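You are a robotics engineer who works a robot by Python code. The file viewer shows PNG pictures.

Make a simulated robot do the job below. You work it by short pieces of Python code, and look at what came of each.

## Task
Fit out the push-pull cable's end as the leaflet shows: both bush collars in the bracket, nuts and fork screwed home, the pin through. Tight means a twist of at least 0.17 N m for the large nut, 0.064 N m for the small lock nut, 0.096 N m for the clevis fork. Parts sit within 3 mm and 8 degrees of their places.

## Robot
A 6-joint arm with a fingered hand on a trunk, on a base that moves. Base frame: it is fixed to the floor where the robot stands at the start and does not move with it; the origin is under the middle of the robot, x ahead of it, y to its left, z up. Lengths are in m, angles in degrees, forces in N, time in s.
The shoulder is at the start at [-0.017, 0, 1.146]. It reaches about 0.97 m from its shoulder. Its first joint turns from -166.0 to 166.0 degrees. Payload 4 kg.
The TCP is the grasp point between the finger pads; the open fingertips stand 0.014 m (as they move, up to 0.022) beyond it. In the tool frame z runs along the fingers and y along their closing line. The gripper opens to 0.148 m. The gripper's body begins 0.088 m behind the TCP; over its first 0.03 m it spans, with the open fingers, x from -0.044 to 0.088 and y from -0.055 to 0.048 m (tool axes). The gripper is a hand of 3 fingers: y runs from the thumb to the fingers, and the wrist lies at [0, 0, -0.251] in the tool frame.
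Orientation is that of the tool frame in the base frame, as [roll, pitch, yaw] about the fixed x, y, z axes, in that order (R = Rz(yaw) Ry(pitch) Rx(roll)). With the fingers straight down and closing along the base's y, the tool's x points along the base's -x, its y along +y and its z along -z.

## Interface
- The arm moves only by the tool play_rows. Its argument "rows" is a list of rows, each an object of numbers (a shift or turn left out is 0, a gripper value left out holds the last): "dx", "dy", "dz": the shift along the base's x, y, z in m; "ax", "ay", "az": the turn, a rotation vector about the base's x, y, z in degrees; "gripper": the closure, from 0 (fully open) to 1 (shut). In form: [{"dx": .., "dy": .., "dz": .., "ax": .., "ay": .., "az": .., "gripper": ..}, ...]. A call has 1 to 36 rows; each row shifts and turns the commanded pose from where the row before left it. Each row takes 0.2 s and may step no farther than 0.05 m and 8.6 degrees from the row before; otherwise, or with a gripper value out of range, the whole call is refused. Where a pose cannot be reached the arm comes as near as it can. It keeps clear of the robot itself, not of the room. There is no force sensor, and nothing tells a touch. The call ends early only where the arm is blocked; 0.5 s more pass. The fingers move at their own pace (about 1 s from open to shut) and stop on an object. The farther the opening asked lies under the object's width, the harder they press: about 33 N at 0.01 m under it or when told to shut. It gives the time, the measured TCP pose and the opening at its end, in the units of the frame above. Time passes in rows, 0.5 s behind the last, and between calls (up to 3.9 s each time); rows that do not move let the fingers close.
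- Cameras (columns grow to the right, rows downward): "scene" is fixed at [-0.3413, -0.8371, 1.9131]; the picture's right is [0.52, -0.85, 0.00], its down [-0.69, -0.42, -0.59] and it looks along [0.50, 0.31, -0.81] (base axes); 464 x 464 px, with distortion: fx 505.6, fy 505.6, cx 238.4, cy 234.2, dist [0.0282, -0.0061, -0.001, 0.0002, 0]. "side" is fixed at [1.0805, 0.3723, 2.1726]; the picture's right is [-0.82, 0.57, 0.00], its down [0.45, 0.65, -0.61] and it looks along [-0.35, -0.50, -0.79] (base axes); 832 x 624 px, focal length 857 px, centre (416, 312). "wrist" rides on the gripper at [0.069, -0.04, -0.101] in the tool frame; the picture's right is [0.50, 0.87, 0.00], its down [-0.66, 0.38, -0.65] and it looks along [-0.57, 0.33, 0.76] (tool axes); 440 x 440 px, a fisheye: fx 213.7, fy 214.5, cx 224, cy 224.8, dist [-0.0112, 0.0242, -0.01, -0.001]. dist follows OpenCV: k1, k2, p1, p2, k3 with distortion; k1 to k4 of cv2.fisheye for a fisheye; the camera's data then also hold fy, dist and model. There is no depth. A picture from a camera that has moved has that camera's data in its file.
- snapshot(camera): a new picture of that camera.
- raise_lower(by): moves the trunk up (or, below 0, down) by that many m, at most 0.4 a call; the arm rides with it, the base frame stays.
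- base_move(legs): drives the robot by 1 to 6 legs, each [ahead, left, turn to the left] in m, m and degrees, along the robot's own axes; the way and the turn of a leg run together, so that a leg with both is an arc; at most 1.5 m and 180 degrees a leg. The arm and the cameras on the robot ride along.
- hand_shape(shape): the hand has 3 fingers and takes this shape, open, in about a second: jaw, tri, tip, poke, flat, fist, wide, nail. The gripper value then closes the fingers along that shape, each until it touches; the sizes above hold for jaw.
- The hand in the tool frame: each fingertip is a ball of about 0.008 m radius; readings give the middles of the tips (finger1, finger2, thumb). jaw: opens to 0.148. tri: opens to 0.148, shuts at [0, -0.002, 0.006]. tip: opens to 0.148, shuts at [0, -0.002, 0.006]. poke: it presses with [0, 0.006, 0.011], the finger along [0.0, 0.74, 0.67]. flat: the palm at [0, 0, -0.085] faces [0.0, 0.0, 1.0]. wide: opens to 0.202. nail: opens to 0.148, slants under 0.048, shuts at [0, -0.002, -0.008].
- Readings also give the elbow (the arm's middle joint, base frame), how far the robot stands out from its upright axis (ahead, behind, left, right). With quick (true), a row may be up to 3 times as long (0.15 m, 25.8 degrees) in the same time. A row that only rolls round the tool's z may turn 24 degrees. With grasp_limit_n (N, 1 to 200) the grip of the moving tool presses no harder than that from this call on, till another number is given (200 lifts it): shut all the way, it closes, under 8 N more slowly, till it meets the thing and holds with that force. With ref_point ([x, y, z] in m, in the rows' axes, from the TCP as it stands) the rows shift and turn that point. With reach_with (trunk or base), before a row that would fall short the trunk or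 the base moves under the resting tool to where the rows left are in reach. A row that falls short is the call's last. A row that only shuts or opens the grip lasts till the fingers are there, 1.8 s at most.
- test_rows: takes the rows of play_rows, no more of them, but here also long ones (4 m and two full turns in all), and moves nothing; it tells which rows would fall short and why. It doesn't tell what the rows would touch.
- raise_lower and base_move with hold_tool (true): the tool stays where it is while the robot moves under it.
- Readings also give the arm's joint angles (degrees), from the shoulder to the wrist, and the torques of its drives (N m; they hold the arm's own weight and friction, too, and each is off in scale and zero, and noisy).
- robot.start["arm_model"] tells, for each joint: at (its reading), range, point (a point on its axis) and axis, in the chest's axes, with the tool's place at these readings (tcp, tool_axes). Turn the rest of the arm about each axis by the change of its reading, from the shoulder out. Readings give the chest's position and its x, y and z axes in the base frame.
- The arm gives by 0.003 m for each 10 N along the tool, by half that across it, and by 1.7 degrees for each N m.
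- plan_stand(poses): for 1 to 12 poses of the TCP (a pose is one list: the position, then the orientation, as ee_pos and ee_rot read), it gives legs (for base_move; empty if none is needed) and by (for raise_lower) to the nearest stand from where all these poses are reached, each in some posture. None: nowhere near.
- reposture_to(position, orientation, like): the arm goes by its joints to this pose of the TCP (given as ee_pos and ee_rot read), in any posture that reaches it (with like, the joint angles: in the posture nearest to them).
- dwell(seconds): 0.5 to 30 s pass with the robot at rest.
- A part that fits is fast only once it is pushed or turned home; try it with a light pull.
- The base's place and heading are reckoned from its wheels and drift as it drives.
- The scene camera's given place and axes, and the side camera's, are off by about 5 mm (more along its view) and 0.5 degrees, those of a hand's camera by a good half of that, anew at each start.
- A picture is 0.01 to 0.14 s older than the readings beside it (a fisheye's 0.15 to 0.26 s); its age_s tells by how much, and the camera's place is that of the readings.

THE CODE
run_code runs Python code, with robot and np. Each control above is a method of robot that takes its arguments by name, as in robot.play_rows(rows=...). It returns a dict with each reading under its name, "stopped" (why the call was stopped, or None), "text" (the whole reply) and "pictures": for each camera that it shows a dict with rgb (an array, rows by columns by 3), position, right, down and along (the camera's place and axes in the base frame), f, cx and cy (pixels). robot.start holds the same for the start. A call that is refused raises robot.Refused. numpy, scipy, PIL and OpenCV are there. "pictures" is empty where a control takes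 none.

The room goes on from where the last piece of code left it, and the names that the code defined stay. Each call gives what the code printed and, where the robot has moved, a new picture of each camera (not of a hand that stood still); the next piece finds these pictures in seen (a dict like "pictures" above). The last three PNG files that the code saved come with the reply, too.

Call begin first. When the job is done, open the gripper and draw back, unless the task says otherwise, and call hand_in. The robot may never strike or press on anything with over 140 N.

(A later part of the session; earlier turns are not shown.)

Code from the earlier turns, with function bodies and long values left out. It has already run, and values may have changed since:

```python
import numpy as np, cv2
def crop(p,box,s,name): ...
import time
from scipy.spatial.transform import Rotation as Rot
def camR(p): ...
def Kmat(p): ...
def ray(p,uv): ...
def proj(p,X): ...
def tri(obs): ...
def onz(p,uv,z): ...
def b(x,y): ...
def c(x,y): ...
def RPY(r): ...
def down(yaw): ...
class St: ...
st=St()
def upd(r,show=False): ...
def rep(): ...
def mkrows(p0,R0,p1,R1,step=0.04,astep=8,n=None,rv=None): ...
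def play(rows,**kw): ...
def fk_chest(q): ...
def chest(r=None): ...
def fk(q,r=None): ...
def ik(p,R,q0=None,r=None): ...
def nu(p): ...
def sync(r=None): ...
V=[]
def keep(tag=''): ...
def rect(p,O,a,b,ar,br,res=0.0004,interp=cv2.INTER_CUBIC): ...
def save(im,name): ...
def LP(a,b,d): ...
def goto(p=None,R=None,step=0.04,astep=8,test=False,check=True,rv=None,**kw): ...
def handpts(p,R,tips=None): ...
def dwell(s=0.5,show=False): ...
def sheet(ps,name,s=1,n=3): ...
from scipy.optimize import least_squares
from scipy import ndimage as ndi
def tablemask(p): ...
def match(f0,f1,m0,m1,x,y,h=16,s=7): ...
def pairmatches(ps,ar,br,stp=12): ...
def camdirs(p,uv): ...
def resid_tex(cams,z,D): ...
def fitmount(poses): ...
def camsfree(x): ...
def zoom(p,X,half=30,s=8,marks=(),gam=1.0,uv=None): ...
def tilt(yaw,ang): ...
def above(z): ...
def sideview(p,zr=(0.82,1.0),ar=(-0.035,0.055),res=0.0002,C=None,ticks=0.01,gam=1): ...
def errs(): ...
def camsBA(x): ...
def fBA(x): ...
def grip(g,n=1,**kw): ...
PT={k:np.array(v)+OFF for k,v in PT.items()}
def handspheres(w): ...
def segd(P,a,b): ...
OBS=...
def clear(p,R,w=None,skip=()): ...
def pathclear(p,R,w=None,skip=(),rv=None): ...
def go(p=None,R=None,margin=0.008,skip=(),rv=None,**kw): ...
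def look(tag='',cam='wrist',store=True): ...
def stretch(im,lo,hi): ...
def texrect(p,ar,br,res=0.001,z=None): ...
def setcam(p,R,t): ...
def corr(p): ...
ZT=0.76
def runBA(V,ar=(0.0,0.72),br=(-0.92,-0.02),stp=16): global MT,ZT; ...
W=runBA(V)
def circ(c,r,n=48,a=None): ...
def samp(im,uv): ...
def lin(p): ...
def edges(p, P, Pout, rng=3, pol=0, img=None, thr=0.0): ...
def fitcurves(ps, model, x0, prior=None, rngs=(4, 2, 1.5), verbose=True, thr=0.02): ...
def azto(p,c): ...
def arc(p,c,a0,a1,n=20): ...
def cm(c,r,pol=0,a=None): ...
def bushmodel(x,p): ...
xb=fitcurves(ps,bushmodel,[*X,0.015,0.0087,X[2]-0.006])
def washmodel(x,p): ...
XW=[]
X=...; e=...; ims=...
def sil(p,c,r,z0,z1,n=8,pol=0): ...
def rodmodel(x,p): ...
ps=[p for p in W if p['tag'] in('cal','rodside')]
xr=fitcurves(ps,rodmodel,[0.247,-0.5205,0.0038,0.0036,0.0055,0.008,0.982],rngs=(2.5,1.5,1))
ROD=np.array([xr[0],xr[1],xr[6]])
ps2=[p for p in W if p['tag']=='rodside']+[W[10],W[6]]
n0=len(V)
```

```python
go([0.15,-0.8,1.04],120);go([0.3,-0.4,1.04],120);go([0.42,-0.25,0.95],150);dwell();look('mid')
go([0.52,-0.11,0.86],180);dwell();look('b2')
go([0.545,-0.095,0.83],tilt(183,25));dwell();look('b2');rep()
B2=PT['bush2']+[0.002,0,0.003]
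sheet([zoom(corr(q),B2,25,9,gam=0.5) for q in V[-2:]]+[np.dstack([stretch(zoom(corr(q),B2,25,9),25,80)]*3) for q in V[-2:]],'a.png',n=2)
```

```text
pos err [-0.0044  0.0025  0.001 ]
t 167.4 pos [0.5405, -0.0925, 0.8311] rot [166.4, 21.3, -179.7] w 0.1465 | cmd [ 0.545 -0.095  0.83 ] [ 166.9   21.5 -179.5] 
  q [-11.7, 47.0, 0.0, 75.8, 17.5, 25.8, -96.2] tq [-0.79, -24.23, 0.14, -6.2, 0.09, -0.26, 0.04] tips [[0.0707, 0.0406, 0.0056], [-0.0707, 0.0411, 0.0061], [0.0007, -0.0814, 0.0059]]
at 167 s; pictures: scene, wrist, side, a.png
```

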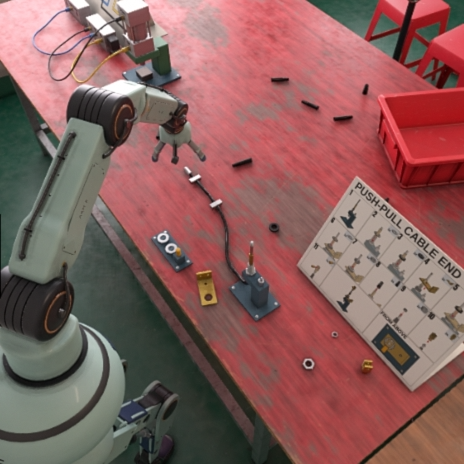

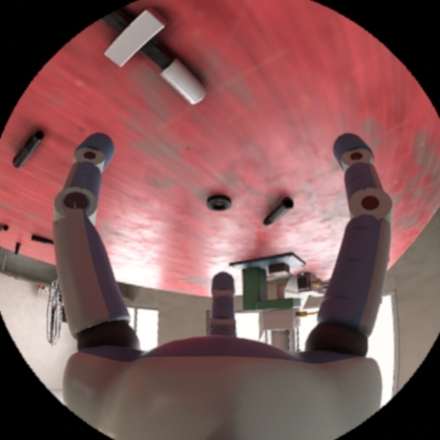

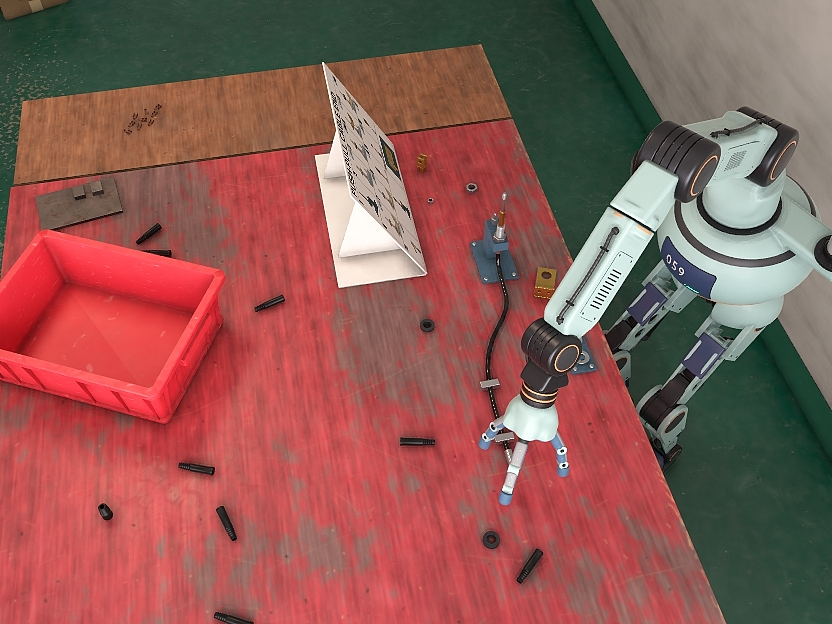

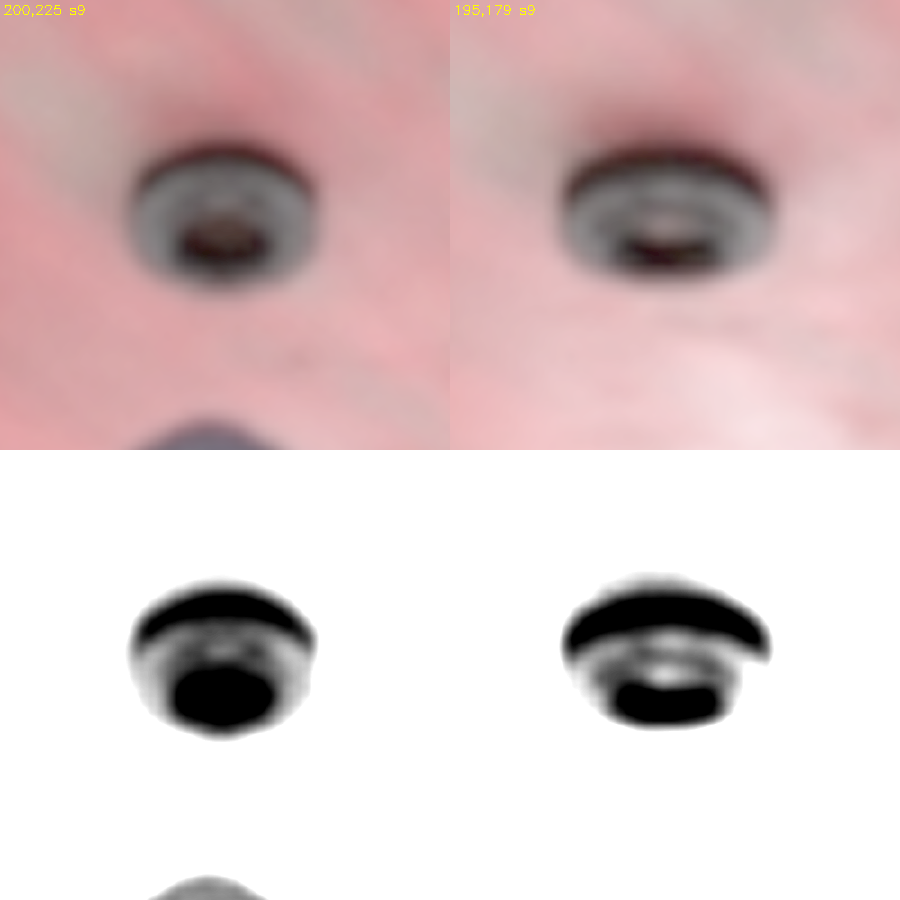

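```python
t0=time.time();W=runBA(V,stp=18);print(time.time()-t0)
Ts=[];Rs=[]
for p in W:
    R=RPY(p['ee_rot']);Ts.append(R.inv().apply(p['position']-p['ee_pos']));Rs.append(R.inv()*Rot.from_matrix(camR(p).T))
TC=np.mean(Ts,0);RC=Rot.concatenate(Rs).mean();print(TC,np.std(Ts,0),RC.as_rotvec(degrees=True))
def toolof(p):
    R=Rot.from_matrix(camR(p).T)*RC.inv();return p['position']-R.apply(TC),R
for p in W:
    t,R=toolof(p)
    s=f"{p['tag']:8s} ee-true {((p['ee_pos']-t)*1000).round(1)} {(RPY(p['ee_rot'])*R.inv()).as_rotvec(degrees=True).round(2)}"
    if 'cp' in p: s+=f" true-cmd {((t-p['cp'])*1000).round(1)} {(R*p['cR'].inv()).as_rotvec(degrees=True).round(2)}"
    print(s)
```

```text
30 299 12411
[ 0.9129  1.6885 -0.1366] [-0.3843  0.0175 -0.1884] 0.7609515962976842
[[ 0.02  0.87  0.49 -0.06  0.04 -0.07]
 [ 0.64  0.19 -0.08 -0.01  0.02  0.03]
 [ 0.57  0.2  -0.57  0.   -0.    0.02]
 [-0.24  0.25 -0.59 -0.07  0.03  0.02]
 [-0.45 -1.55  0.68  0.07  0.03 -0.1 ]
 [-0.06  0.89  0.03 -0.05 -0.01 -0.05]
 [ 0.53  0.84 -0.18  0.02 -0.   -0.1 ]
 [-0.73  0.61 -0.26 -0.06  0.    0.05]
 [ 0.2   0.83  0.44  0.02 -0.07  0.08]
 [-0.79 -0.95 -0.4  -0.02  0.01  0.02]
 [ 0.07  0.39  0.02 -0.01  0.1  -0.01]
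 [-0.26  0.19  0.11 -0.08  0.02  0.04]
 [-0.12  0.02 -1.2   0.01  0.02  0.12]
 [-0.39  0.4  -0.48  0.02  0.05 -0.05]
 [-0.01  0.1   0.13 -0.03 -0.03 -0.03]
 [ 0.11 -0.67 -0.31 -0.1  -0.04 -0.  ]
 [-0.07 -0.94 -0.    0.02 -0.03  0.05]
 [-0.24 -1.29  0.64 -0.07 -0.08  0.  ]
 [ 0.44  0.35  0.5   0.    0.03  0.03]
 [ 0.52 -0.25  0.2  -0.08 -0.09  0.  ]
 [-0.52  0.78  0.12  0.05  0.05 -0.05]
 [ 0.65  0.48 -1.21  0.06 -0.    0.07]
 [ 1.02 -0.66 -0.17 -0.15 -0.   -0.05]
 [-1.37 -0.06 -0.14 -0.12  0.08 -0.04]
 [ 0.86  0.4   0.61 -0.1  -0.04 -0.06]
 [ 0.67 -0.55  0.21 -0.03 -0.02  0.09]
 [-0.47 -0.51  0.86  0.04 -0.01 -0.07]
 [ 0.33  0.24  0.08 -0.02  0.13  0.08]
 [-0.22 -0.6   0.49 -0.08  0.04 -0.  ]
 [-0.68  0.01 -0.02  0.03  0.02 -0.01]]
sd [0.1273 0.3841 0.3555 0.3322 0.4807 0.4363 0.5156] 0.111145352460433
88.66571307182312
[ 0.0678 -0.0379 -0.1035] [0.0008 0.0008 0.0007] [-37.2616 -21.5821  57.1351]
cal      ee-true [-0.8 -1.9  0.3] [ 0.   -0.02 -0.02]
cal      ee-true [-1.1 -0.   0.1] [ 0.06 -0.12  0.  ]
cal      ee-true [ 0.9 -0.3  0.3] [-0.04  0.13  0.07]
cal      ee-true [-1.1  0.3  0.6] [-0.02  0.05  0.13]
cal      ee-true [ 0.2  0.1 -0.7] [ 0.03 -0.04  0.04]
cal      ee-true [0.4 0.1 0.5] [ 0.04 -0.02  0.09]
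cal      ee-true [1.  0.3 0.6] [-0.03  0.05  0.08]
rodside  ee-true [-0.2 -0.4  0.4] [-0.05 -0.05  0.02]
cal      ee-true [-0.1  1.9  0.2] [ 0.09  0.07 -0.12]
rodside  ee-true [ 0.1 -0.8  0.8] [ 0.12 -0.03 -0.09]
cal      ee-true [-0.4 -0.5 -0.1] [-0.07 -0.07 -0.02]
cal      ee-true [-0.2 -0.8 -0.3] [0.12 0.08 0.14]
w        ee-true [ 0.3  1.1 -0.5] [ 0.09 -0.08 -0.1 ] true-cmd [-1.7 -2.4  0. ] [ 0.11 -0.17  0.1 ]
w        ee-true [-0.8  0.1 -0.9] [-0.13  0.05  0.14] true-cmd [-1.7 -1.1 -1.1] [-0.07  0.05 -0.04]
w        ee-true [-1.  -0.4 -1.1] [ 0.04  0.04 -0.09] true-cmd [-2.2 -0.5 -1. ] [-0.24  0.07  0.09]
b1       ee-true [ 0.1 -0.6  0.2] [-0.02  0.05 -0.08] true-cmd [-2.1 -0.7 -1.7] [-0.2  -0.07 -0.12]
b1       ee-true [ 0.4  0.5 -0.2] [ 0.02 -0.02 -0.14] true-cmd [-1.8 -0.1 -1.7] [-0.06 -0.34  0.24]
b1       ee-true [ 0.5  0.6 -0.4] [ 0.02  0.   -0.14] true-cmd [-2.4  0.3 -1.3] [ 0.03 -0.09 -0.06]
b1s      ee-true [ 0.5  1.4 -0. ] [-0.09  0.08 -0.11] true-cmd [-3.  -0.6 -2.4] [ 0.08 -0.07  0.29]
br       ee-true [-0.8 -0.5  0.1] [0.07 0.04 0.01] true-cmd [-0.   0.5 -0.9] [-0.08 -0.26 -0.01]
br       ee-true [-0.8  1.3  0.1] [-0.15 -0.01  0.12] true-cmd [-1.5 -0.2 -1.8] [ 0.21 -0.07  0.18]
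br       ee-true [ 0.7 -0.  -0.3] [-0.04 -0.09  0.08] true-cmd [-2.3  0.7 -1.8] [-0.09 -0.08  0.02]
nuts     ee-true [ 1.  -0.4  0.2] [0.13 0.   0.12] true-cmd [-2.1  1.9  0.2] [ 0.02 -0.26  0.18]
nuts     ee-true [-0.4  0.4  0.3] [ 0.04 -0.09 -0.04] true-cmd [-2.1  1.2 -0.8] [-0.26  0.04  0.04]
nuts     ee-true [-1.   0.3  0.6] [ 0.02 -0.04  0.  ] true-cmd [-1.8  1.8 -0.5] [-0.24  0.09 -0.01]
nuts     ee-true [ 0.5 -0.  -1.5] [ 0.04 -0.08  0.  ] true-cmd [-2.1  1.2  1.3] [-0.   -0.05 -0.1 ]
nuts     ee-true [ 1.3  0.5 -1.6] [-0.03  0.02 -0.09] true-cmd [-3.7 -0.   0.7] [ 0.39 -0.06 -0.21]
mid      ee-true [-0.4 -1.1  0.5] [ 0.   -0.06 -0.03] true-cmd [-3.2  0.1  1. ] [0.13 0.09 0.03]
b2       ee-true [-0.3 -0.1  0.7] [-0.1  -0.11 -0.02] true-cmd [-2.3  0.6 -1.8] [ 0.39  0.01 -0.28]
b2       ee-true [-1.5  1.8 -0.5] [0.03 0.09 0.01] true-cmd [-3.   0.7  1.6] [ 0.41  0.08 -0.03]
at 167 s; pictures: none, as the robot has not moved
```

```python
MAR=(-0.05,0.85);MBR=(-0.95,0.1)
def hp(f,m):
    mf=m.astype(np.float32);lo=cv2.GaussianBlur(f*mf,(0,0),14)/np.maximum(cv2.GaussianBlur(mf,(0,0),14),1e-3)
    return (f-lo)*mf
def buildmap(W):
    global MAPF,MAPM
    A,B=np.meshgrid(np.arange(MAR[0],MAR[1],0.001),np.arange(MBR[1],MBR[0],-0.001))
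    num=0;den=0
    for p in W:
        f,m=texrect(p,MAR,MBR)
        d2=(A-p['position'][0])**2+(B-p['position'][1])**2+(p['position'][2]-ZT)**2
        w=np.clip(cv2.distanceTransform(m.astype(np.uint8),cv2.DIST_L2,3)/12,0,1)*((p['position'][2]-ZT)/d2**1.5)
        num=num+hp(f,m)*w;den=den+w
    MAPM=den>0;MAPF=(num/np.maximum(den,1e-9)).astype(np.float32)
buildmap(W)
save(np.clip(MAPF*500+128,0,255).astype(np.uint8),'a.png')
OM={'R':Rot.identity(),'t':np.zeros(3)}   # odometry frame -> map frame
def tomap(p): return setcam(p,OM['R'].as_matrix()@camR(p).T,OM['R'].apply(p['position'])+OM['t'])
def mapmatches(q,s=5,stp=11,h=14):
    f,m=texrect(q,MAR,MBR);f=hp(f,m)
    ok=ndi.minimum_filter(m&MAPM,2*h+5);X=[];Y=[]
    ys,xs=np.nonzero(ok[::stp,::stp])
    for y,x in zip(ys*stp,xs*stp):
        d=match(MAPF,f,MAPM,m,x,y,h,s)
        if d is None: continue
        P=np.array([MAR[0]+x*.001,MBR[1]-y*.001,ZT]);X.append(P);Y.append(P+[d[0]*.001,-d[1]*.001,0])
    return np.array(X),(proj(q,np.array(Y)) if len(Y) else None)
def loc(p,sp=0.0007,sr=0.08,s=5,q0=None,iters=1,verbose=False):
    q0=tomap(corr(p)) if q0 is None else q0;q=q0;R0=camR(q0).T
    x=np.zeros(6)
    for it in range(iters):
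        X,uv=mapmatches(q,s if it==0 else 4)
        if len(X)<8: print('few matches',len(X));q=dict(q);q['n']=len(X);return q
        b=camdirs(q,uv)
        def f(x):
            R=Rot.from_rotvec(x[3:]).as_matrix()@R0;c=(X-q0['position']-x[:3])@R;c/=np.linalg.norm(c,axis=1)[:,None]
            r=((c-b)*214/0.35).ravel();r=r/np.sqrt(np.sqrt(1+4*r*r))
            return np.r_[r,x[:3]/sp,x[3:]/np.radians(sr)]
        so=least_squares(f,x,x_scale=0.001);x=so.x
        q=setcam(q0,Rot.from_rotvec(x[3:]).as_matrix()@R0,q0['position']+x[:3])
    q['n']=len(X)
    if verbose: print('loc n',len(X),'d',(x[:3]*1000).round(2),np.degrees(x[3:]).round(2),'med',np.median(np.abs(so.fun[:-6])*0.35).round(2))
    return q
t0=time.time()
for i in (1,3,12,15,19,22):
    q=loc(V[i],verbose=True);print(((q['position']-W[i]['position'])*1000).round(2),((toolof(q)[0]-toolof(W[i])[0])*1000).round(2))
print(time.time()-t0)
def top(p,c,z,half=0.03,res=0.00015,gam=1,marks=()):
    im=rect(p,[c[0],c[1],z],[1,0,0],[0,1,0],(-half,half),(-half,half),res)
    if gam!=1: im=(255*(im/255.)**gam).astype(np.uint8)
    n=im.shape[0]//2;cv2.drawMarker(im,(n,n),(0,255,0),0,8)
    for mk in marks:
        for w in np.atleast_2d(mk): cv2.circle(im,(int(round((w[0]-c[0]+half)/res)),int(round((half-(w[1]-c[1]))/res))),1,(0,255,0),-1)
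    return im
ps=[p for p in W if p['tag']=='br']
sheet([top(p,(0.188,-0.42),0.766,0.06,0.00022) for p in ps],'b.png')
ps=[p for p in W if p['tag']=='nuts']
sheet([zoom(p,PT['fork']+[0,0,-0.005],25,7,gam=0.7) for p in ps]+[zoom(p,PT['bignut'],25,7) for p in ps]+[zoom(p,PT['smallnut'],25,7) for p in ps],'c.png',n=5)
```

```text
loc n 659 d [ 0.55  0.13 -0.05] [-0.01  0.01  0.02] med 0.07
[-0.09 -0.06  0.02] [-0.08 -0.06  0.02]
loc n 449 d [-0.19  0.24 -0.6 ] [-0.07  0.04  0.02] med 0.07
[ 0.05 -0.01 -0.01] [0.03 0.   0.01]
loc n 130 d [-0.17  0.04 -1.16] [-0.01  0.03  0.14] med 0.05
[-0.05  0.02  0.03] [-0.05  0.01  0.04]
loc n 218 d [ 0.12 -0.77 -0.37] [-0.08 -0.02 -0.01] med 0.06
[ 0.02 -0.1  -0.06] [-0.01 -0.04 -0.05]
loc n 172 d [ 0.47 -0.51  0.35] [-0.03 -0.08  0.01] med 0.06
[-0.05 -0.26  0.15] [-0.06 -0.16  0.08]
loc n 176 d [ 1.02 -0.82 -0.1 ] [-0.1  -0.   -0.05] med 0.12
[ 0.   -0.16  0.07] [-0.   -0.07  0.03]
6.706381559371948
at 167 s; pictures: a.png, b.png, c.png
```

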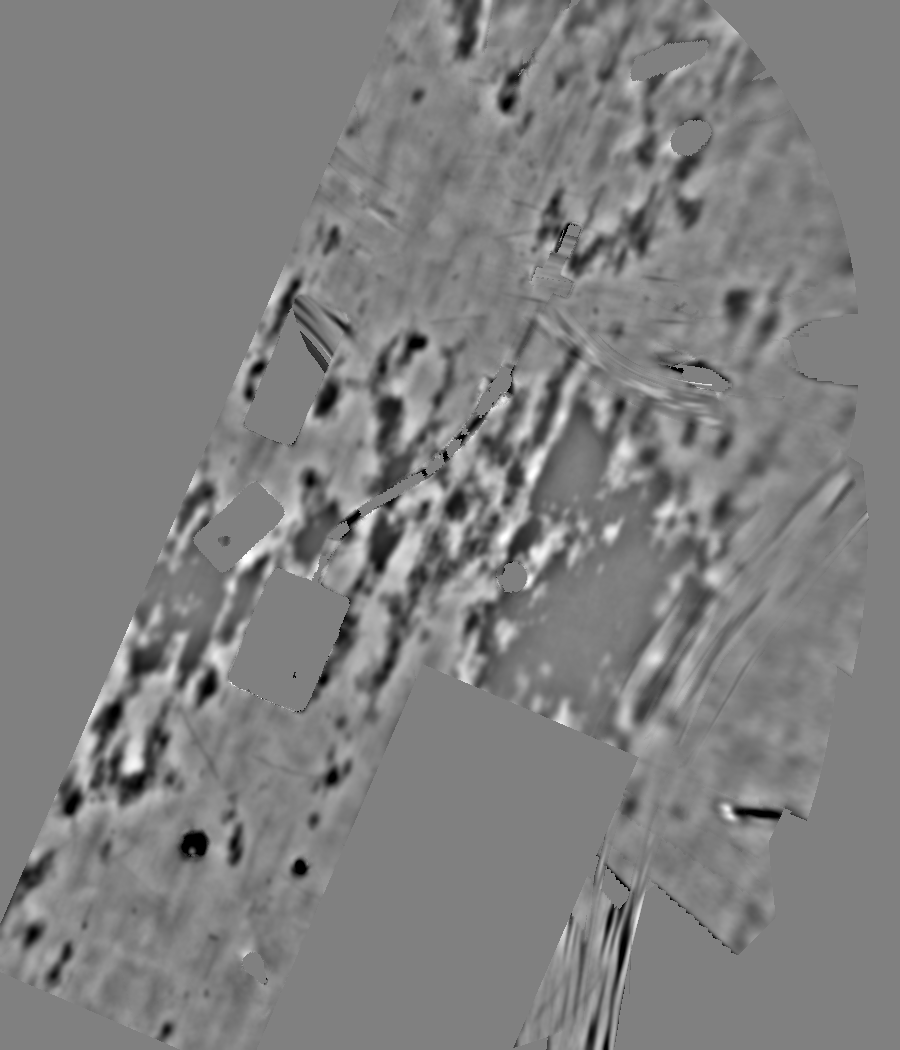

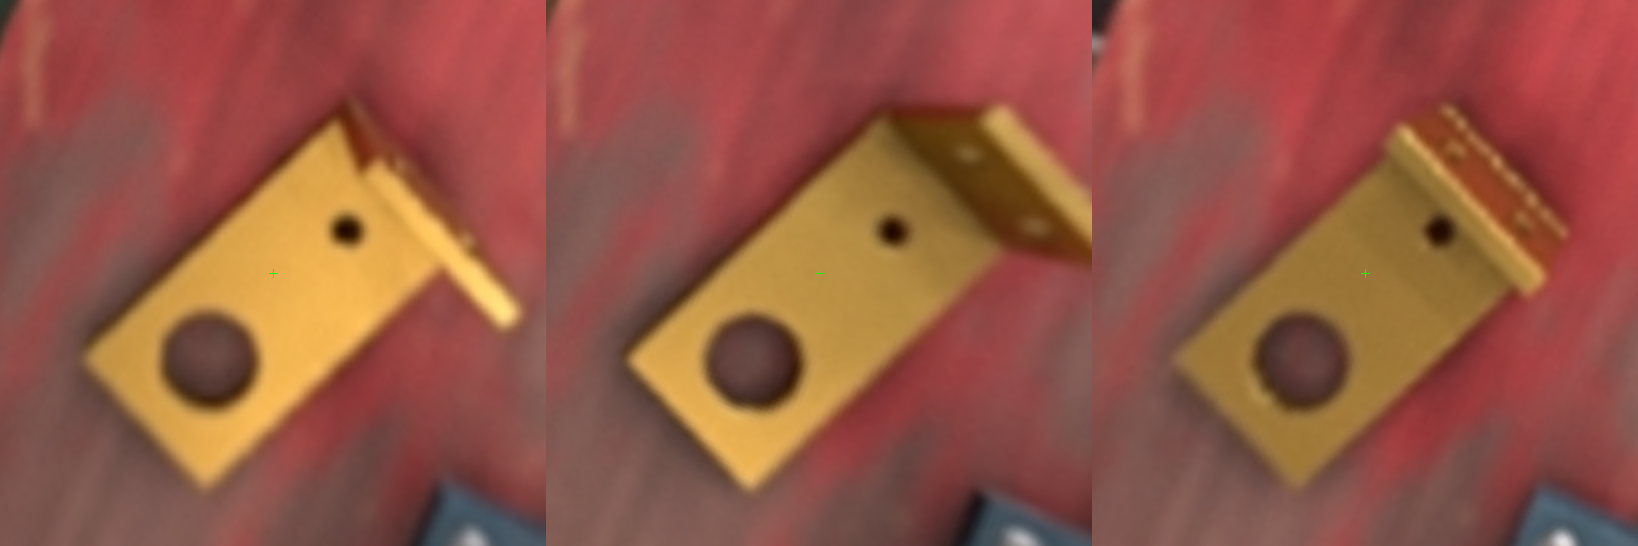

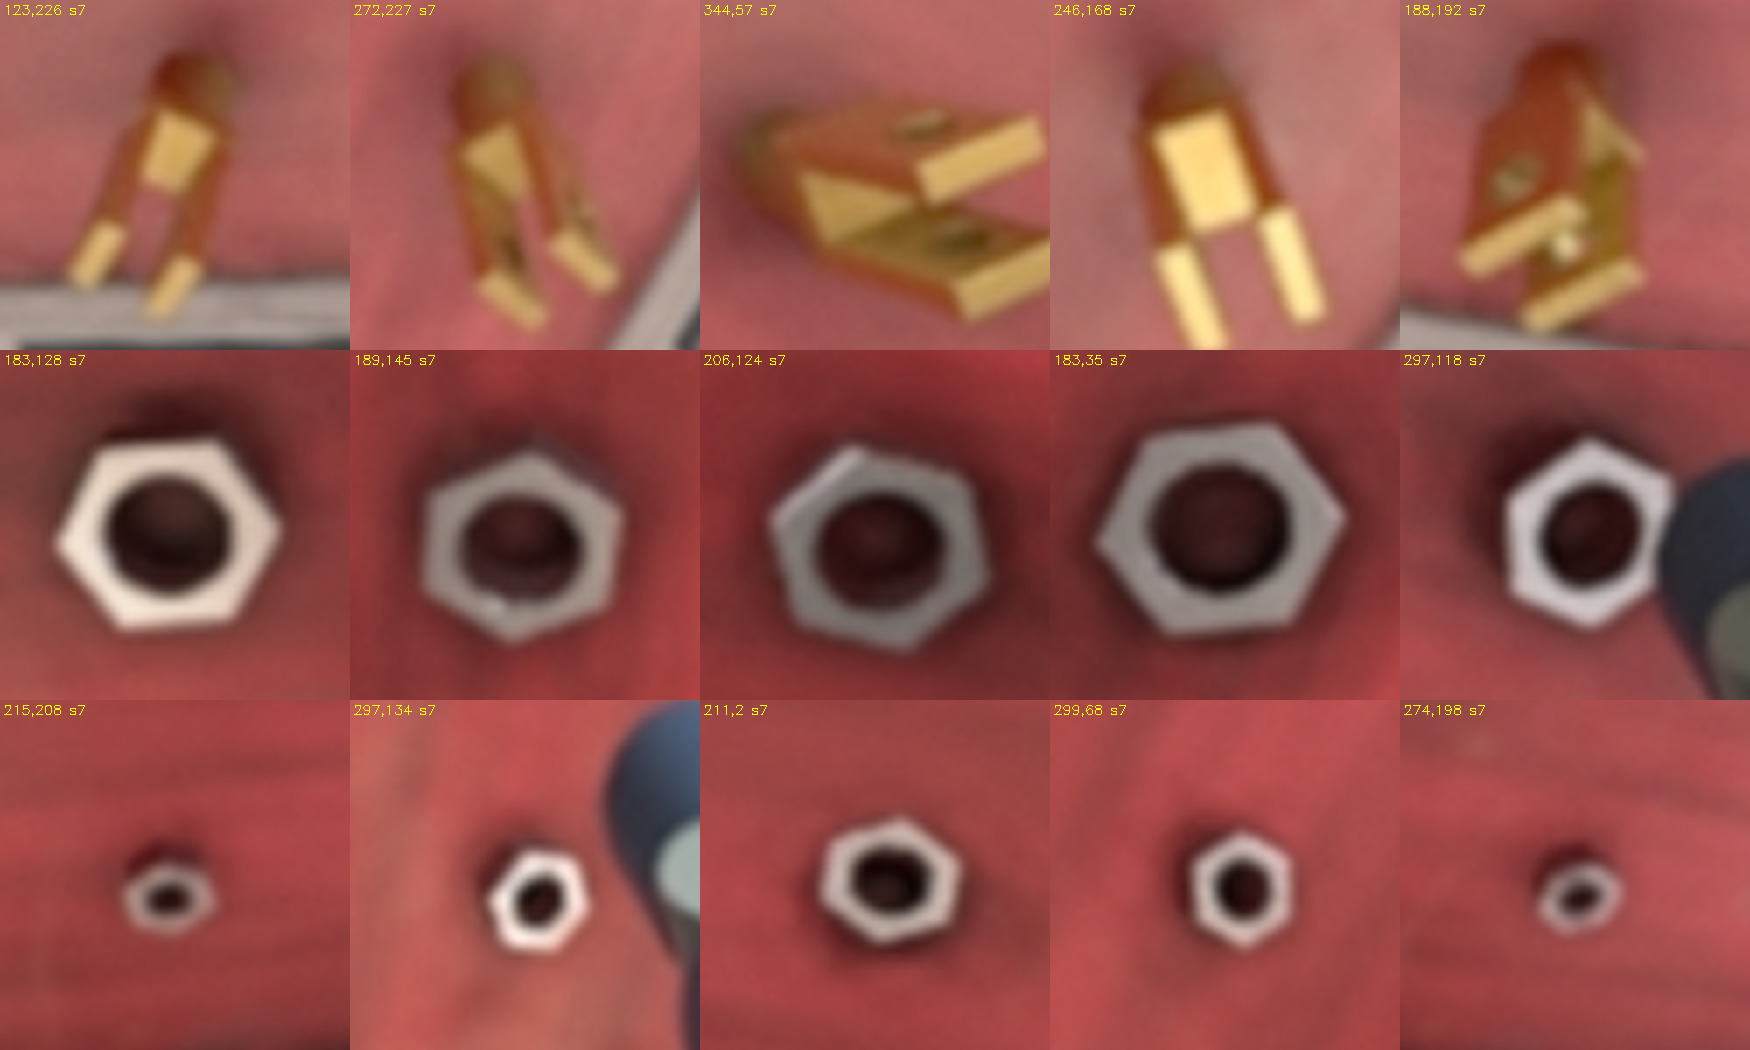

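```python
def polyedges(Pts,pol=0,n=5,trim=0.2):
    Pts=np.array(Pts);c=Pts.mean(0);o=[]
    for a,b in zip(Pts,np.roll(Pts,-1,0)):
        t=np.linspace(trim,1-trim,n)[:,None];P=a*(1-t)+b*t;d=(b-a)/np.linalg.norm(b-a);nr=(a-c)-d*((a-c)@d);nr/=np.linalg.norm(nr)
        o.append((P,P+nr*0.0005,pol))
    return o
def hexpts(c,af,ang): return circ(c,af/np.sqrt(3),a=ang+np.radians(30+60*np.arange(6)))   # ang: direction of a flat's normal
def hexmodel(x,p): return polyedges(hexpts(x[:3],x[3],x[4]*10),-1)+[cm(x[:3],x[5],1)]
ps=[p for p in W if p['tag']=='nuts']
def zz(o,s,x,y): return (o[0]+(x+.5)/s-.5,o[1]+(y+.5)/s-.5)
Xb,e=tri([(ps[0],zz((183,128),7,168,185)),(ps[1],zz((189,145),7,171,196)),(ps[2],zz((206,124),7,180,200)),(ps[3],zz((183,35),7,171,178))]);print(Xb,e)
v=onz(ps[0],zz((183,128),7,281,178),Xb[2])-Xb
xBN=fitcurves(ps[:4],hexmodel,[*Xb,0.024,(np.arctan2(v[1],v[0])-np.pi/6)/10,0.008],rngs=(2,1.5));print(np.degrees(xBN[4]*10))
Xs,e=tri([(ps[0],zz((215,208),7,168,198)),(ps[1],zz((297,134),7,190,200)),(ps[2],zz((211,2),7,190,181)),(ps[3],zz((299,68),7,193,189))]);print(Xs,e)
v=onz(ps[2],zz((211,2),7,200,118),Xs[2])-Xs
xSN=fitcurves(ps[:4],hexmodel,[*Xs,0.013,(np.arctan2(v[1],v[0])-np.pi/6)/10,0.004],rngs=(2,1.5));print(np.degrees(xSN[4]*10))
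ims=[zoom(p,xBN[:3],22,8,[m[0] for m in hexmodel(xBN,p)]) for p in ps[:4]]+[zoom(p,xSN[:3],22,8,[m[0] for m in hexmodel(xSN,p)]) for p in ps[:4]]
def rectpts(c,ang,a0,a1,b0,b1):
    a=np.array([np.cos(ang),np.sin(ang),0]);b=np.array([-a[1],a[0],0]);c=np.array(c)
    return np.array([c+a0*a+b0*b,c+a1*a+b0*b,c+a1*a+b1*b,c+a0*a+b1*b])
Xf,e=tri([(ps[0],zz((123,226),7,135,272)),(ps[1],zz((272,227),7,198,281)),(ps[3],zz((246,168),7,192,284)),(ps[4],zz((188,192),7,152,266))]);print(Xf,e)
v=onz(ps[3],zz((246,168),7,243,266),Xf[2])-Xf
def forkmodel(x,p):
    return polyedges(rectpts(x[:3],x[3]*10,x[4],x[5],-x[6],x[6]),-1)+polyedges(rectpts(x[:3],x[3]*10,-x[5],-x[4],-x[6],x[6]),-1)
xF=fitcurves(ps,forkmodel,[*Xf,np.arctan2(v[1],v[0])/10,0.005,0.009,0.009],rngs=(2,1.5));print(np.degrees(xF[3]*10))
ims+=[zoom(p,xF[:3]-[0,0,0.015],29,6,[m[0] for m in forkmodel(xF,p)]) for p in ps[:4]]
ims=[cv2.resize(i,(352,352)) for i in ims]
sheet(ims,'a.png',n=4)
ps=[p for p in W if p['tag']=='br']
def brmodel(x,p):
    c=x[:3];ang=x[3]*10;a=np.array([np.cos(ang),np.sin(ang),0])
    E=polyedges(rectpts(c,ang,-x[6],0.05,-x[7],x[7]),-1,trim=0.1)
    return [cm(c,x[4],1),cm(c+a*x[5],x[8],1,a=np.linspace(0,6.28,14)),E[0],E[2],E[3]]
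xBR=fitcurves(ps,brmodel,[0.174,-0.439,0.766,np.radians(43.5)/10,0.0108,0.0415,0.02,0.02,0.003]);print(np.degrees(xBR[3]*10))
def flmodel(x,p): return polyedges(rectpts([xBR[0],xBR[1],x[0]],xBR[3]*10,x[1],x[2],-xBR[7],xBR[7]),-1)
Xfl,e=tri([(ps[0],proj(ps[0],[0.188+(443-273)*.00022,-0.42-(243-273)*.00022,0.766])),(ps[2],proj(ps[2],[0.188+(1466-1092-273)*.00022,-0.42-(211-273)*.00022,0.766]))]);print(Xfl,e)
dd=np.linalg.norm(Xfl[:2]-xBR[:2])
xFL=fitcurves(ps,flmodel,[Xfl[2],dd-0.0025,dd+0.0025])
sheet([zoom(p,[0.19,-0.42,0.775],55,5,[m[0] for m in brmodel(xBR,p)+flmodel(xFL,p)]) for p in ps],'b.png')
ps=[p for p in W if p['tag'] in('cal','rodside')]
xr=fitcurves(ps,rodmodel,xr,rngs=(1.5,1))
ps=[p for p in W if p['tag']=='w']
def washmodel(x,p):
    c=x[:3];return [cm(c,x[3],-1,arc(p,c,95,265)),cm(c,x[4],1,arc(p,c,-85,85)),cm(c,x[3],-1,arc(p,c,-85,85))]
XW=[fitcurves(ps,washmodel,x[:5]) for x in XW]
xb=fitcurves([p for p in W if p['tag'] in('b1','b1s')],bushmodel,xb)
```

```text
[ 0.1454 -0.7419  0.7699] [[0.2, -0.1], [-0.0, 0.3], [-0.2, -0.1], [-0.0, 0.2]]
fit [ 0.1453 -0.7419  0.7706  0.0245  0.0586  0.008 ] med 0.11 n 312
33.55338047732668
[ 0.248  -0.7635  0.7682] [[0.4, -0.0], [-0.1, 0.2], [-0.1, -0.2], [-0.3, 0.2]]
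fit [ 0.2479 -0.7634  0.7686  0.0136 -0.085   0.0039] med 0.2 n 312
-48.69196463754397
[ 0.2026 -0.863   0.8043] [[0.1, -0.2], [0.1, 0.2], [0.0, -0.1], [-0.1, 0.0]]
fit [ 0.2026 -0.8632  0.8043  0.0439  0.0046  0.009   0.0091] med 0.2 n 200
25.126262189370838
fit [ 0.1739 -0.4396  0.7656  0.0754  0.0107  0.042   0.0203  0.02    0.003 ] med 0.1 n 231
43.176726334946224
[ 0.2175 -0.3986  0.7952] [[-0.1, 0.3], [-0.2, -0.3]]
fit [0.7947 0.0568 0.0622] med 0.11 n 60
fit [ 0.2464 -0.521   0.0037  0.0037  0.0051  0.0078  0.9813] med 0.34 n 582
fit [ 0.2619 -0.2319  0.7771  0.0162  0.0084] med 0.2 n 180
fit [ 0.2445 -0.2723  0.7772  0.0163  0.0084] med 0.1 n 180
fit [ 0.4622 -0.4752  0.7694  0.0151  0.0083  0.7639] med 0.21 n 352
at 167 s; pictures: a.png, b.png
```

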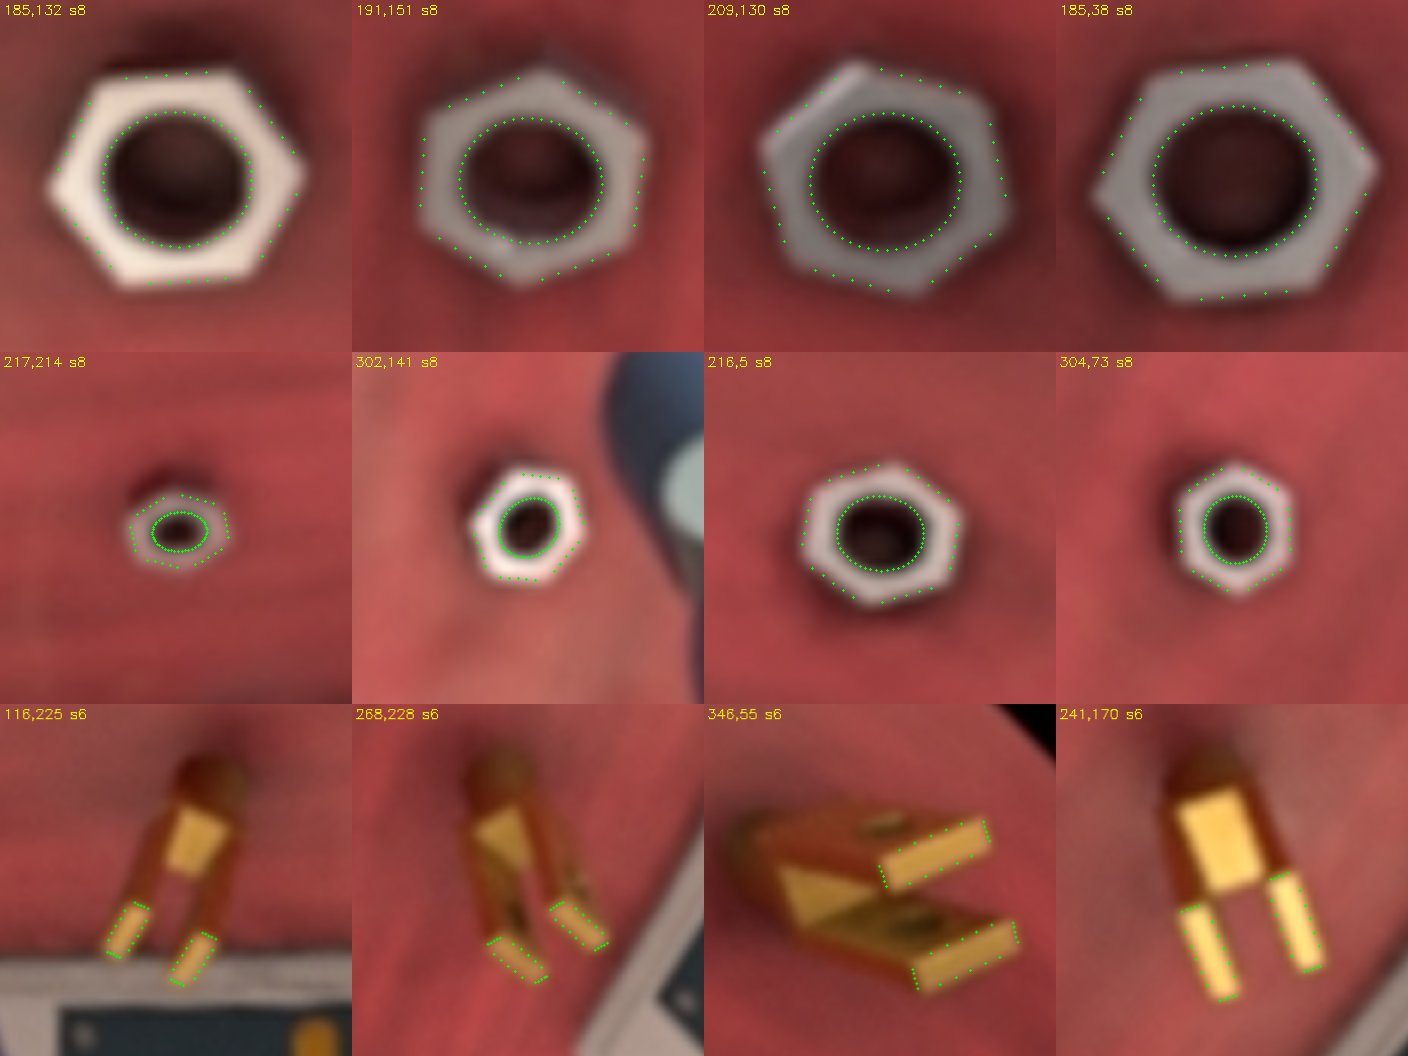

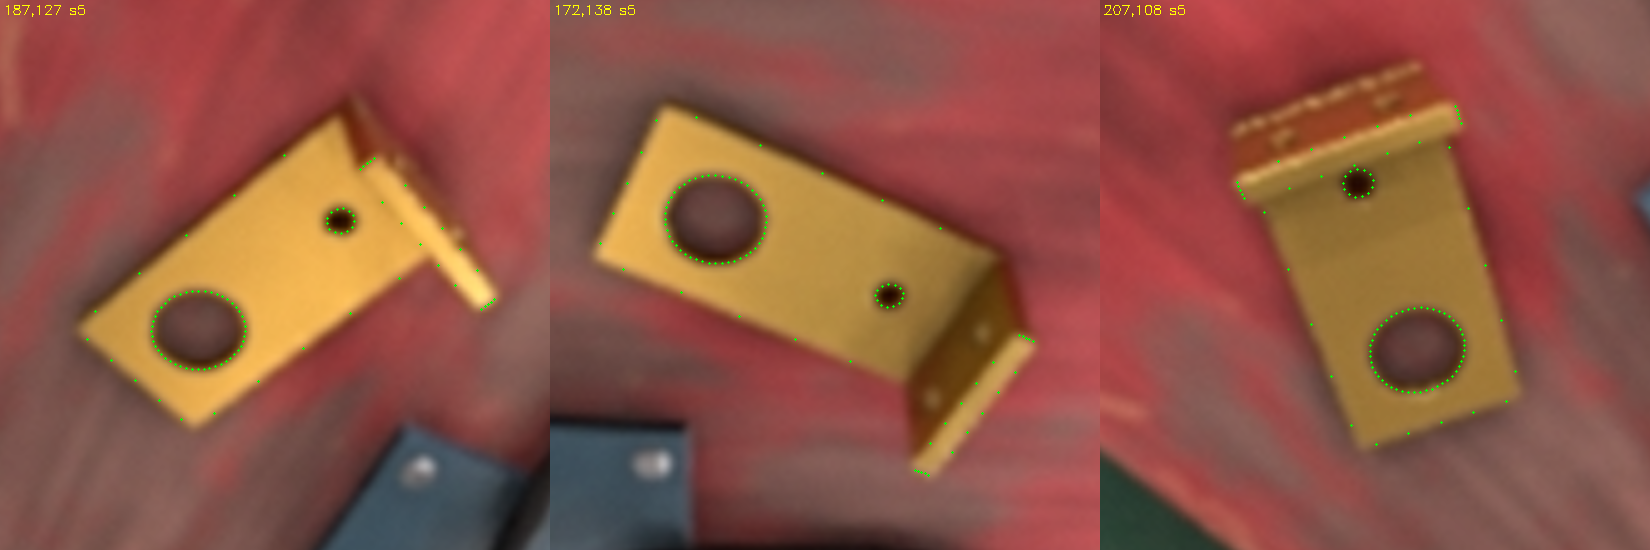

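```python
ps=[p for p in W if p['tag']=='w']
print('plate corner',tri([(ps[0],zz((129,99),4,545,76)),(ps[2],None)][:1]+[(ps[1],(255,108.5))]), tri([(ps[0],zz((129,99),4,5,248)),(ps[1],zz((155,116),4,200,448))]))
print('pin top',tri([(ps[0],zz((129,99),4,68,424)),(ps[1],zz((155,116),4,287,518)),(ps[2],zz((182,90),4,521,358))]))
def where(tag='',verbose=False,dw=0.5):
    if dw: dwell(dw)
    p=look(tag,store=False);q=loc(p,verbose=verbose);st.last=q;st.raw=p
    return toolof(q)
def rebase():
    t,R=where();st.p=t;st.R=R;return t,R
def servo(p,R,tol=0.00025,atol=0.25,n=5,verbose=True):
    R=down(R) if np.isscalar(R) else R;p=np.array(p,float)
    for i in range(n):
        t,Rt=where();e=p-t;ea=(R*Rt.inv()).as_rotvec(degrees=True)
        if verbose: print(' servo',(e*1000).round(2),ea.round(2),st.last['n'])
        if np.linalg.norm(e)>0.012: raise Exception('servo error large')
        ok=np.abs(e).max()<tol and np.abs(ea).max()<atol
        if ok or i==n-1: break
        if np.abs(ea).max()<atol*0.6: ea=ea*0
        play([dict(dx=e[0],dy=e[1],dz=e[2],ax=ea[0],ay=ea[1],az=ea[2])]);st.p=p.copy();st.R=R
    st.p=p.copy();st.R=R
    return t,Rt
def G(w): return float(np.clip(1-w/0.148,0,1))
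def openw(w,n=1,**kw):
    g0=G(st.r['grip_width']);g1=G(w)
    return play([dict(gripper=g0+(g1-g0)*(i+1)/n) for i in range(n)],**kw)
go(st.p+[0,0,0.05]);go([0.42,-0.2,0.9],140);rebase()
w1=XW[0][:3]
go([w1[0],w1[1],0.85],96.7);openw(0.046,4);dwell(1.0,True)
servo([w1[0],w1[1],0.85],96.7)
go([w1[0],w1[1],0.80]);servo([w1[0],w1[1],0.80],96.7)
q=st.last;t,R=toolof(q)
tipsw=t+R.apply(st.raw['tips'])
save(zoom(q,t,80,6,[circ(w1,0.0162),t]+list(tipsw)),'a.png');rep()
```

```text
plate corner (array([ 0.2835, -0.2116,  0.7093]), [[-2.8, 18.9], [-19.3, -8.7]]) (array([ 0.1948, -0.3225,  0.7672]), [[-0.0, 0.1], [-0.0, -0.0]])
pin top (array([ 0.2285, -0.3099,  0.82  ]), [[0.3, -0.4], [0.0, 0.4], [0.1, -0.1]])
pos err [-0.0038  0.0016  0.0003]
pos err [-0.004   0.0009  0.0005]
t 176.7 pos [0.2635, -0.2316, 0.8501] rot [-179.8, 0.2, 96.5] w 0.046 | cmd [ 0.2619 -0.2319  0.85  ] [-180.     0.    96.7] 
  q [-6.4, 20.9, 0.0, 122.0, -2.7, 27.9, 1.9] tq [-0.25, -16.4, 0.2, -3.86, 0.0, 0.06, 0.02] tips [[0.0263, 0.0153, 0.0062], [-0.0265, 0.0166, 0.0056], [-0.0005, -0.0308, 0.0053]]
 servo [-2.16 -0.06  1.41] [ 0.27 -0.1   0.06] 65
 servo [ 0.93 -0.26 -0.26] [-0.41  0.12  0.01] 65
 servo [ 0.34  0.84 -0.52] [ 0.25 -0.13  0.02] 66
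 servo [ 0.17 -0.15  0.22] [ 0.34 -0.14  0.04] 67
 servo [ 0.13 -0.24  0.17] [-0.41  0.02  0.04] 63
 servo [0.15 0.38 0.67] [-0.51 -0.06  0.04] 40
 servo [-0.71 -0.04 -0.19] [-0.06  0.3   0.07] 42
 servo [ 0.09  0.45 -0.25] [ 0.25 -0.21 -0.44] 41
 servo [ 0.36 -0.06 -0.19] [-0.01  0.22  0.06] 42
 servo [-0.41 -0.56  0.13] [0.03 0.38 0.09] 42
t 186.5 pos [0.262, -0.2302, 0.8006] rot [179.7, 0.0, 96.5] w 0.046 | cmd [ 0.2619 -0.2319  0.8   ] [180.    0.   96.7] 
  q [-6.3, 27.5, 0.0, 122.5, -2.9, 20.4, 2.2] tq [-0.27, -17.43, 0.14, -3.01, 0.02, 0.04, 0.02] tips [[0.0263, 0.0153, 0.0062], [-0.0265, 0.0166, 0.0056], [-0.0005, -0.0308, 0.0053]]
at 187 s; pictures: scene, wrist, side, a.png
```

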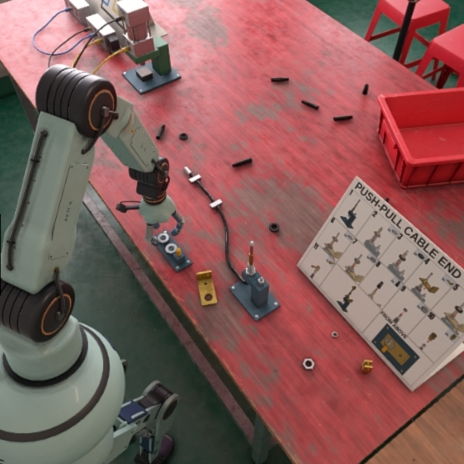

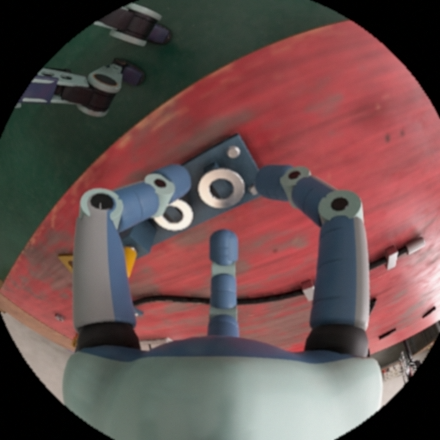

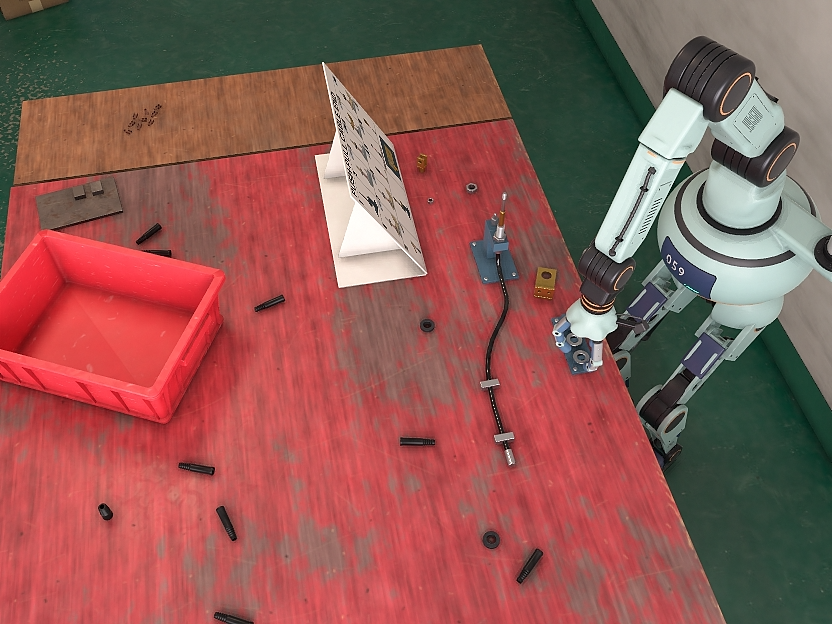

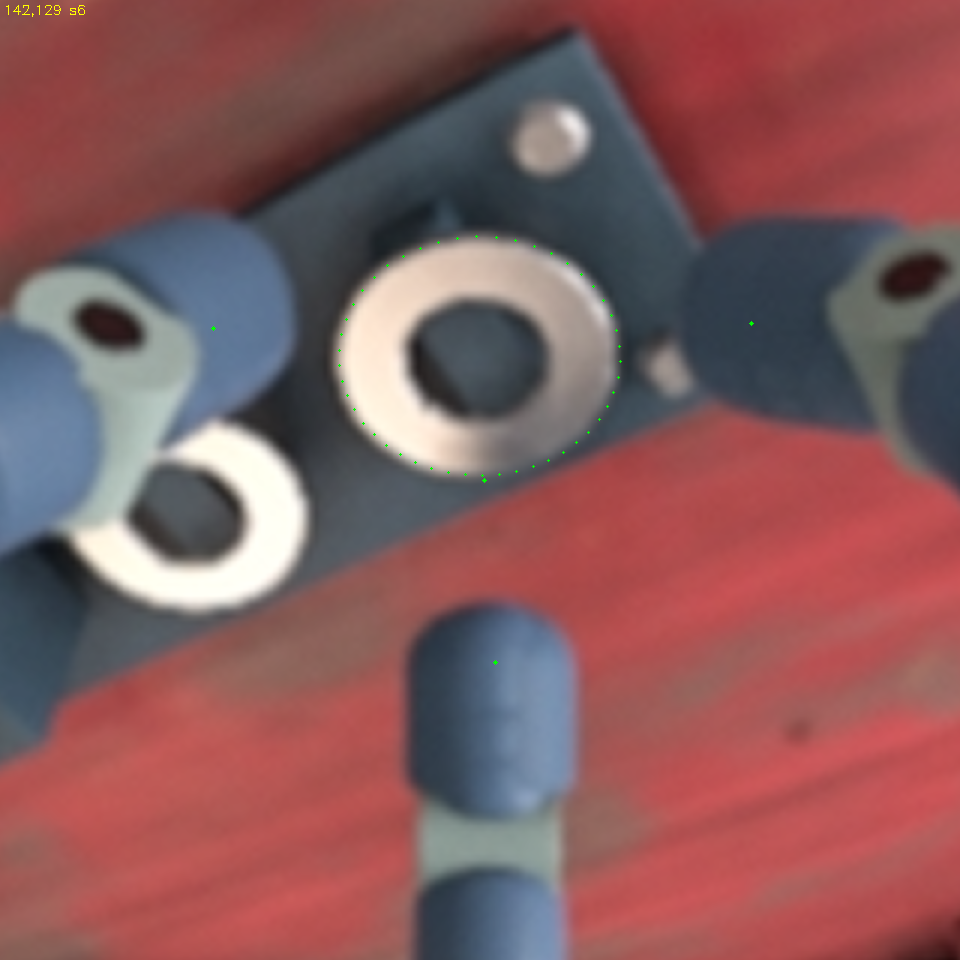

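```python
def servo(p,R,tol=0.0004,atol=0.6,n=5,verbose=True,gain=0.8,ztol=None):
    R=down(R) if np.isscalar(R) else R;p=np.array(p,float)
    for i in range(n):
        t,Rt=where();e=p-t;ea=(R*Rt.inv()).as_rotvec(degrees=True)
        if verbose: print(' servo',(e*1000).round(2),ea.round(2),st.last['n'])
        if np.linalg.norm(e)>0.012: raise Exception('servo error large')
        ok=np.hypot(*e[:2])<tol and abs(e[2])<(ztol or 1.5*tol) and np.abs(ea).max()<atol
        if ok or i==n-1: break
        ea=ea*0 if np.abs(ea).max()<atol else ea*0.7
        e=e*(1 if np.linalg.norm(e)>0.0015 else gain)
        play([dict(dx=e[0],dy=e[1],dz=e[2],ax=ea[0],ay=ea[1],az=ea[2])])
    st.p=p.copy();st.R=R
    return t,Rt
def show(name='a.png',half=70,s=6,marks=(),gam=1,X=None):
    q=st.last;t,R=toolof(q)
    im=zoom(q,t+R.apply([0,0,0.006]) if X is None else X,half,s,list(marks)+list(t+R.apply(st.raw['tips'])),gam=gam)
    if name: save(im,name)
    return im
goto([w1[0],w1[1],0.786],step=0.007);servo([w1[0],w1[1],0.7825],96.7,n=4)
i0=show(None,marks=[circ(w1,0.0162)],s=5)
openw(0.037,3);dwell(0.5,True)
openw(0.029,4,grasp_limit_n=10);dwell(1.0,True)
t,R=where();print(t)
i1=show(None,marks=[circ(w1,0.0162)],s=5)
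sheet([i0,i1],'a.png',n=2)
```

```text
servo [ 0.75 -0.05 -3.01] [-0.02  0.31  0.13] 32
 servo [-0.06  0.12 -0.25] [-0.01  0.37  0.08] 29
t 190.2 pos [0.2611, -0.2311, 0.7833] rot [179.7, 0.0, 96.5] w 0.037 | cmd [ 0.2619 -0.2319  0.7825] [180.    0.   96.7] 
  q [-6.1, 30.0, 0.0, 122.2, -3.2, 18.2, 2.4] tq [-0.45, -17.73, 0.08, -2.93, 0.03, 0.04, 0.0] tips [[0.0219, 0.0134, 0.0061], [-0.0223, 0.0136, 0.0063], [0.0001, -0.026, 0.0057]]
t 192.5 pos [0.263, -0.2312, 0.7863] rot [-179.9, -0.2, 96.4] w 0.03 | cmd [ 0.2619 -0.2319  0.7825] [180.    0.   96.7] 
  q [-6.0, 29.7, 0.0, 121.9, -2.4, 19.2, 1.5] tq [-0.48, -13.59, 0.1, -1.88, 0.11, -0.03, -0.04] tips [[0.0146, 0.0093, 0.0031], [-0.0171, 0.0085, 0.0038], [-0.0002, -0.0176, 0.0027]]
[ 0.2626 -0.2323  0.7861]
at 193 s; pictures: scene, wrist, side, a.png
```

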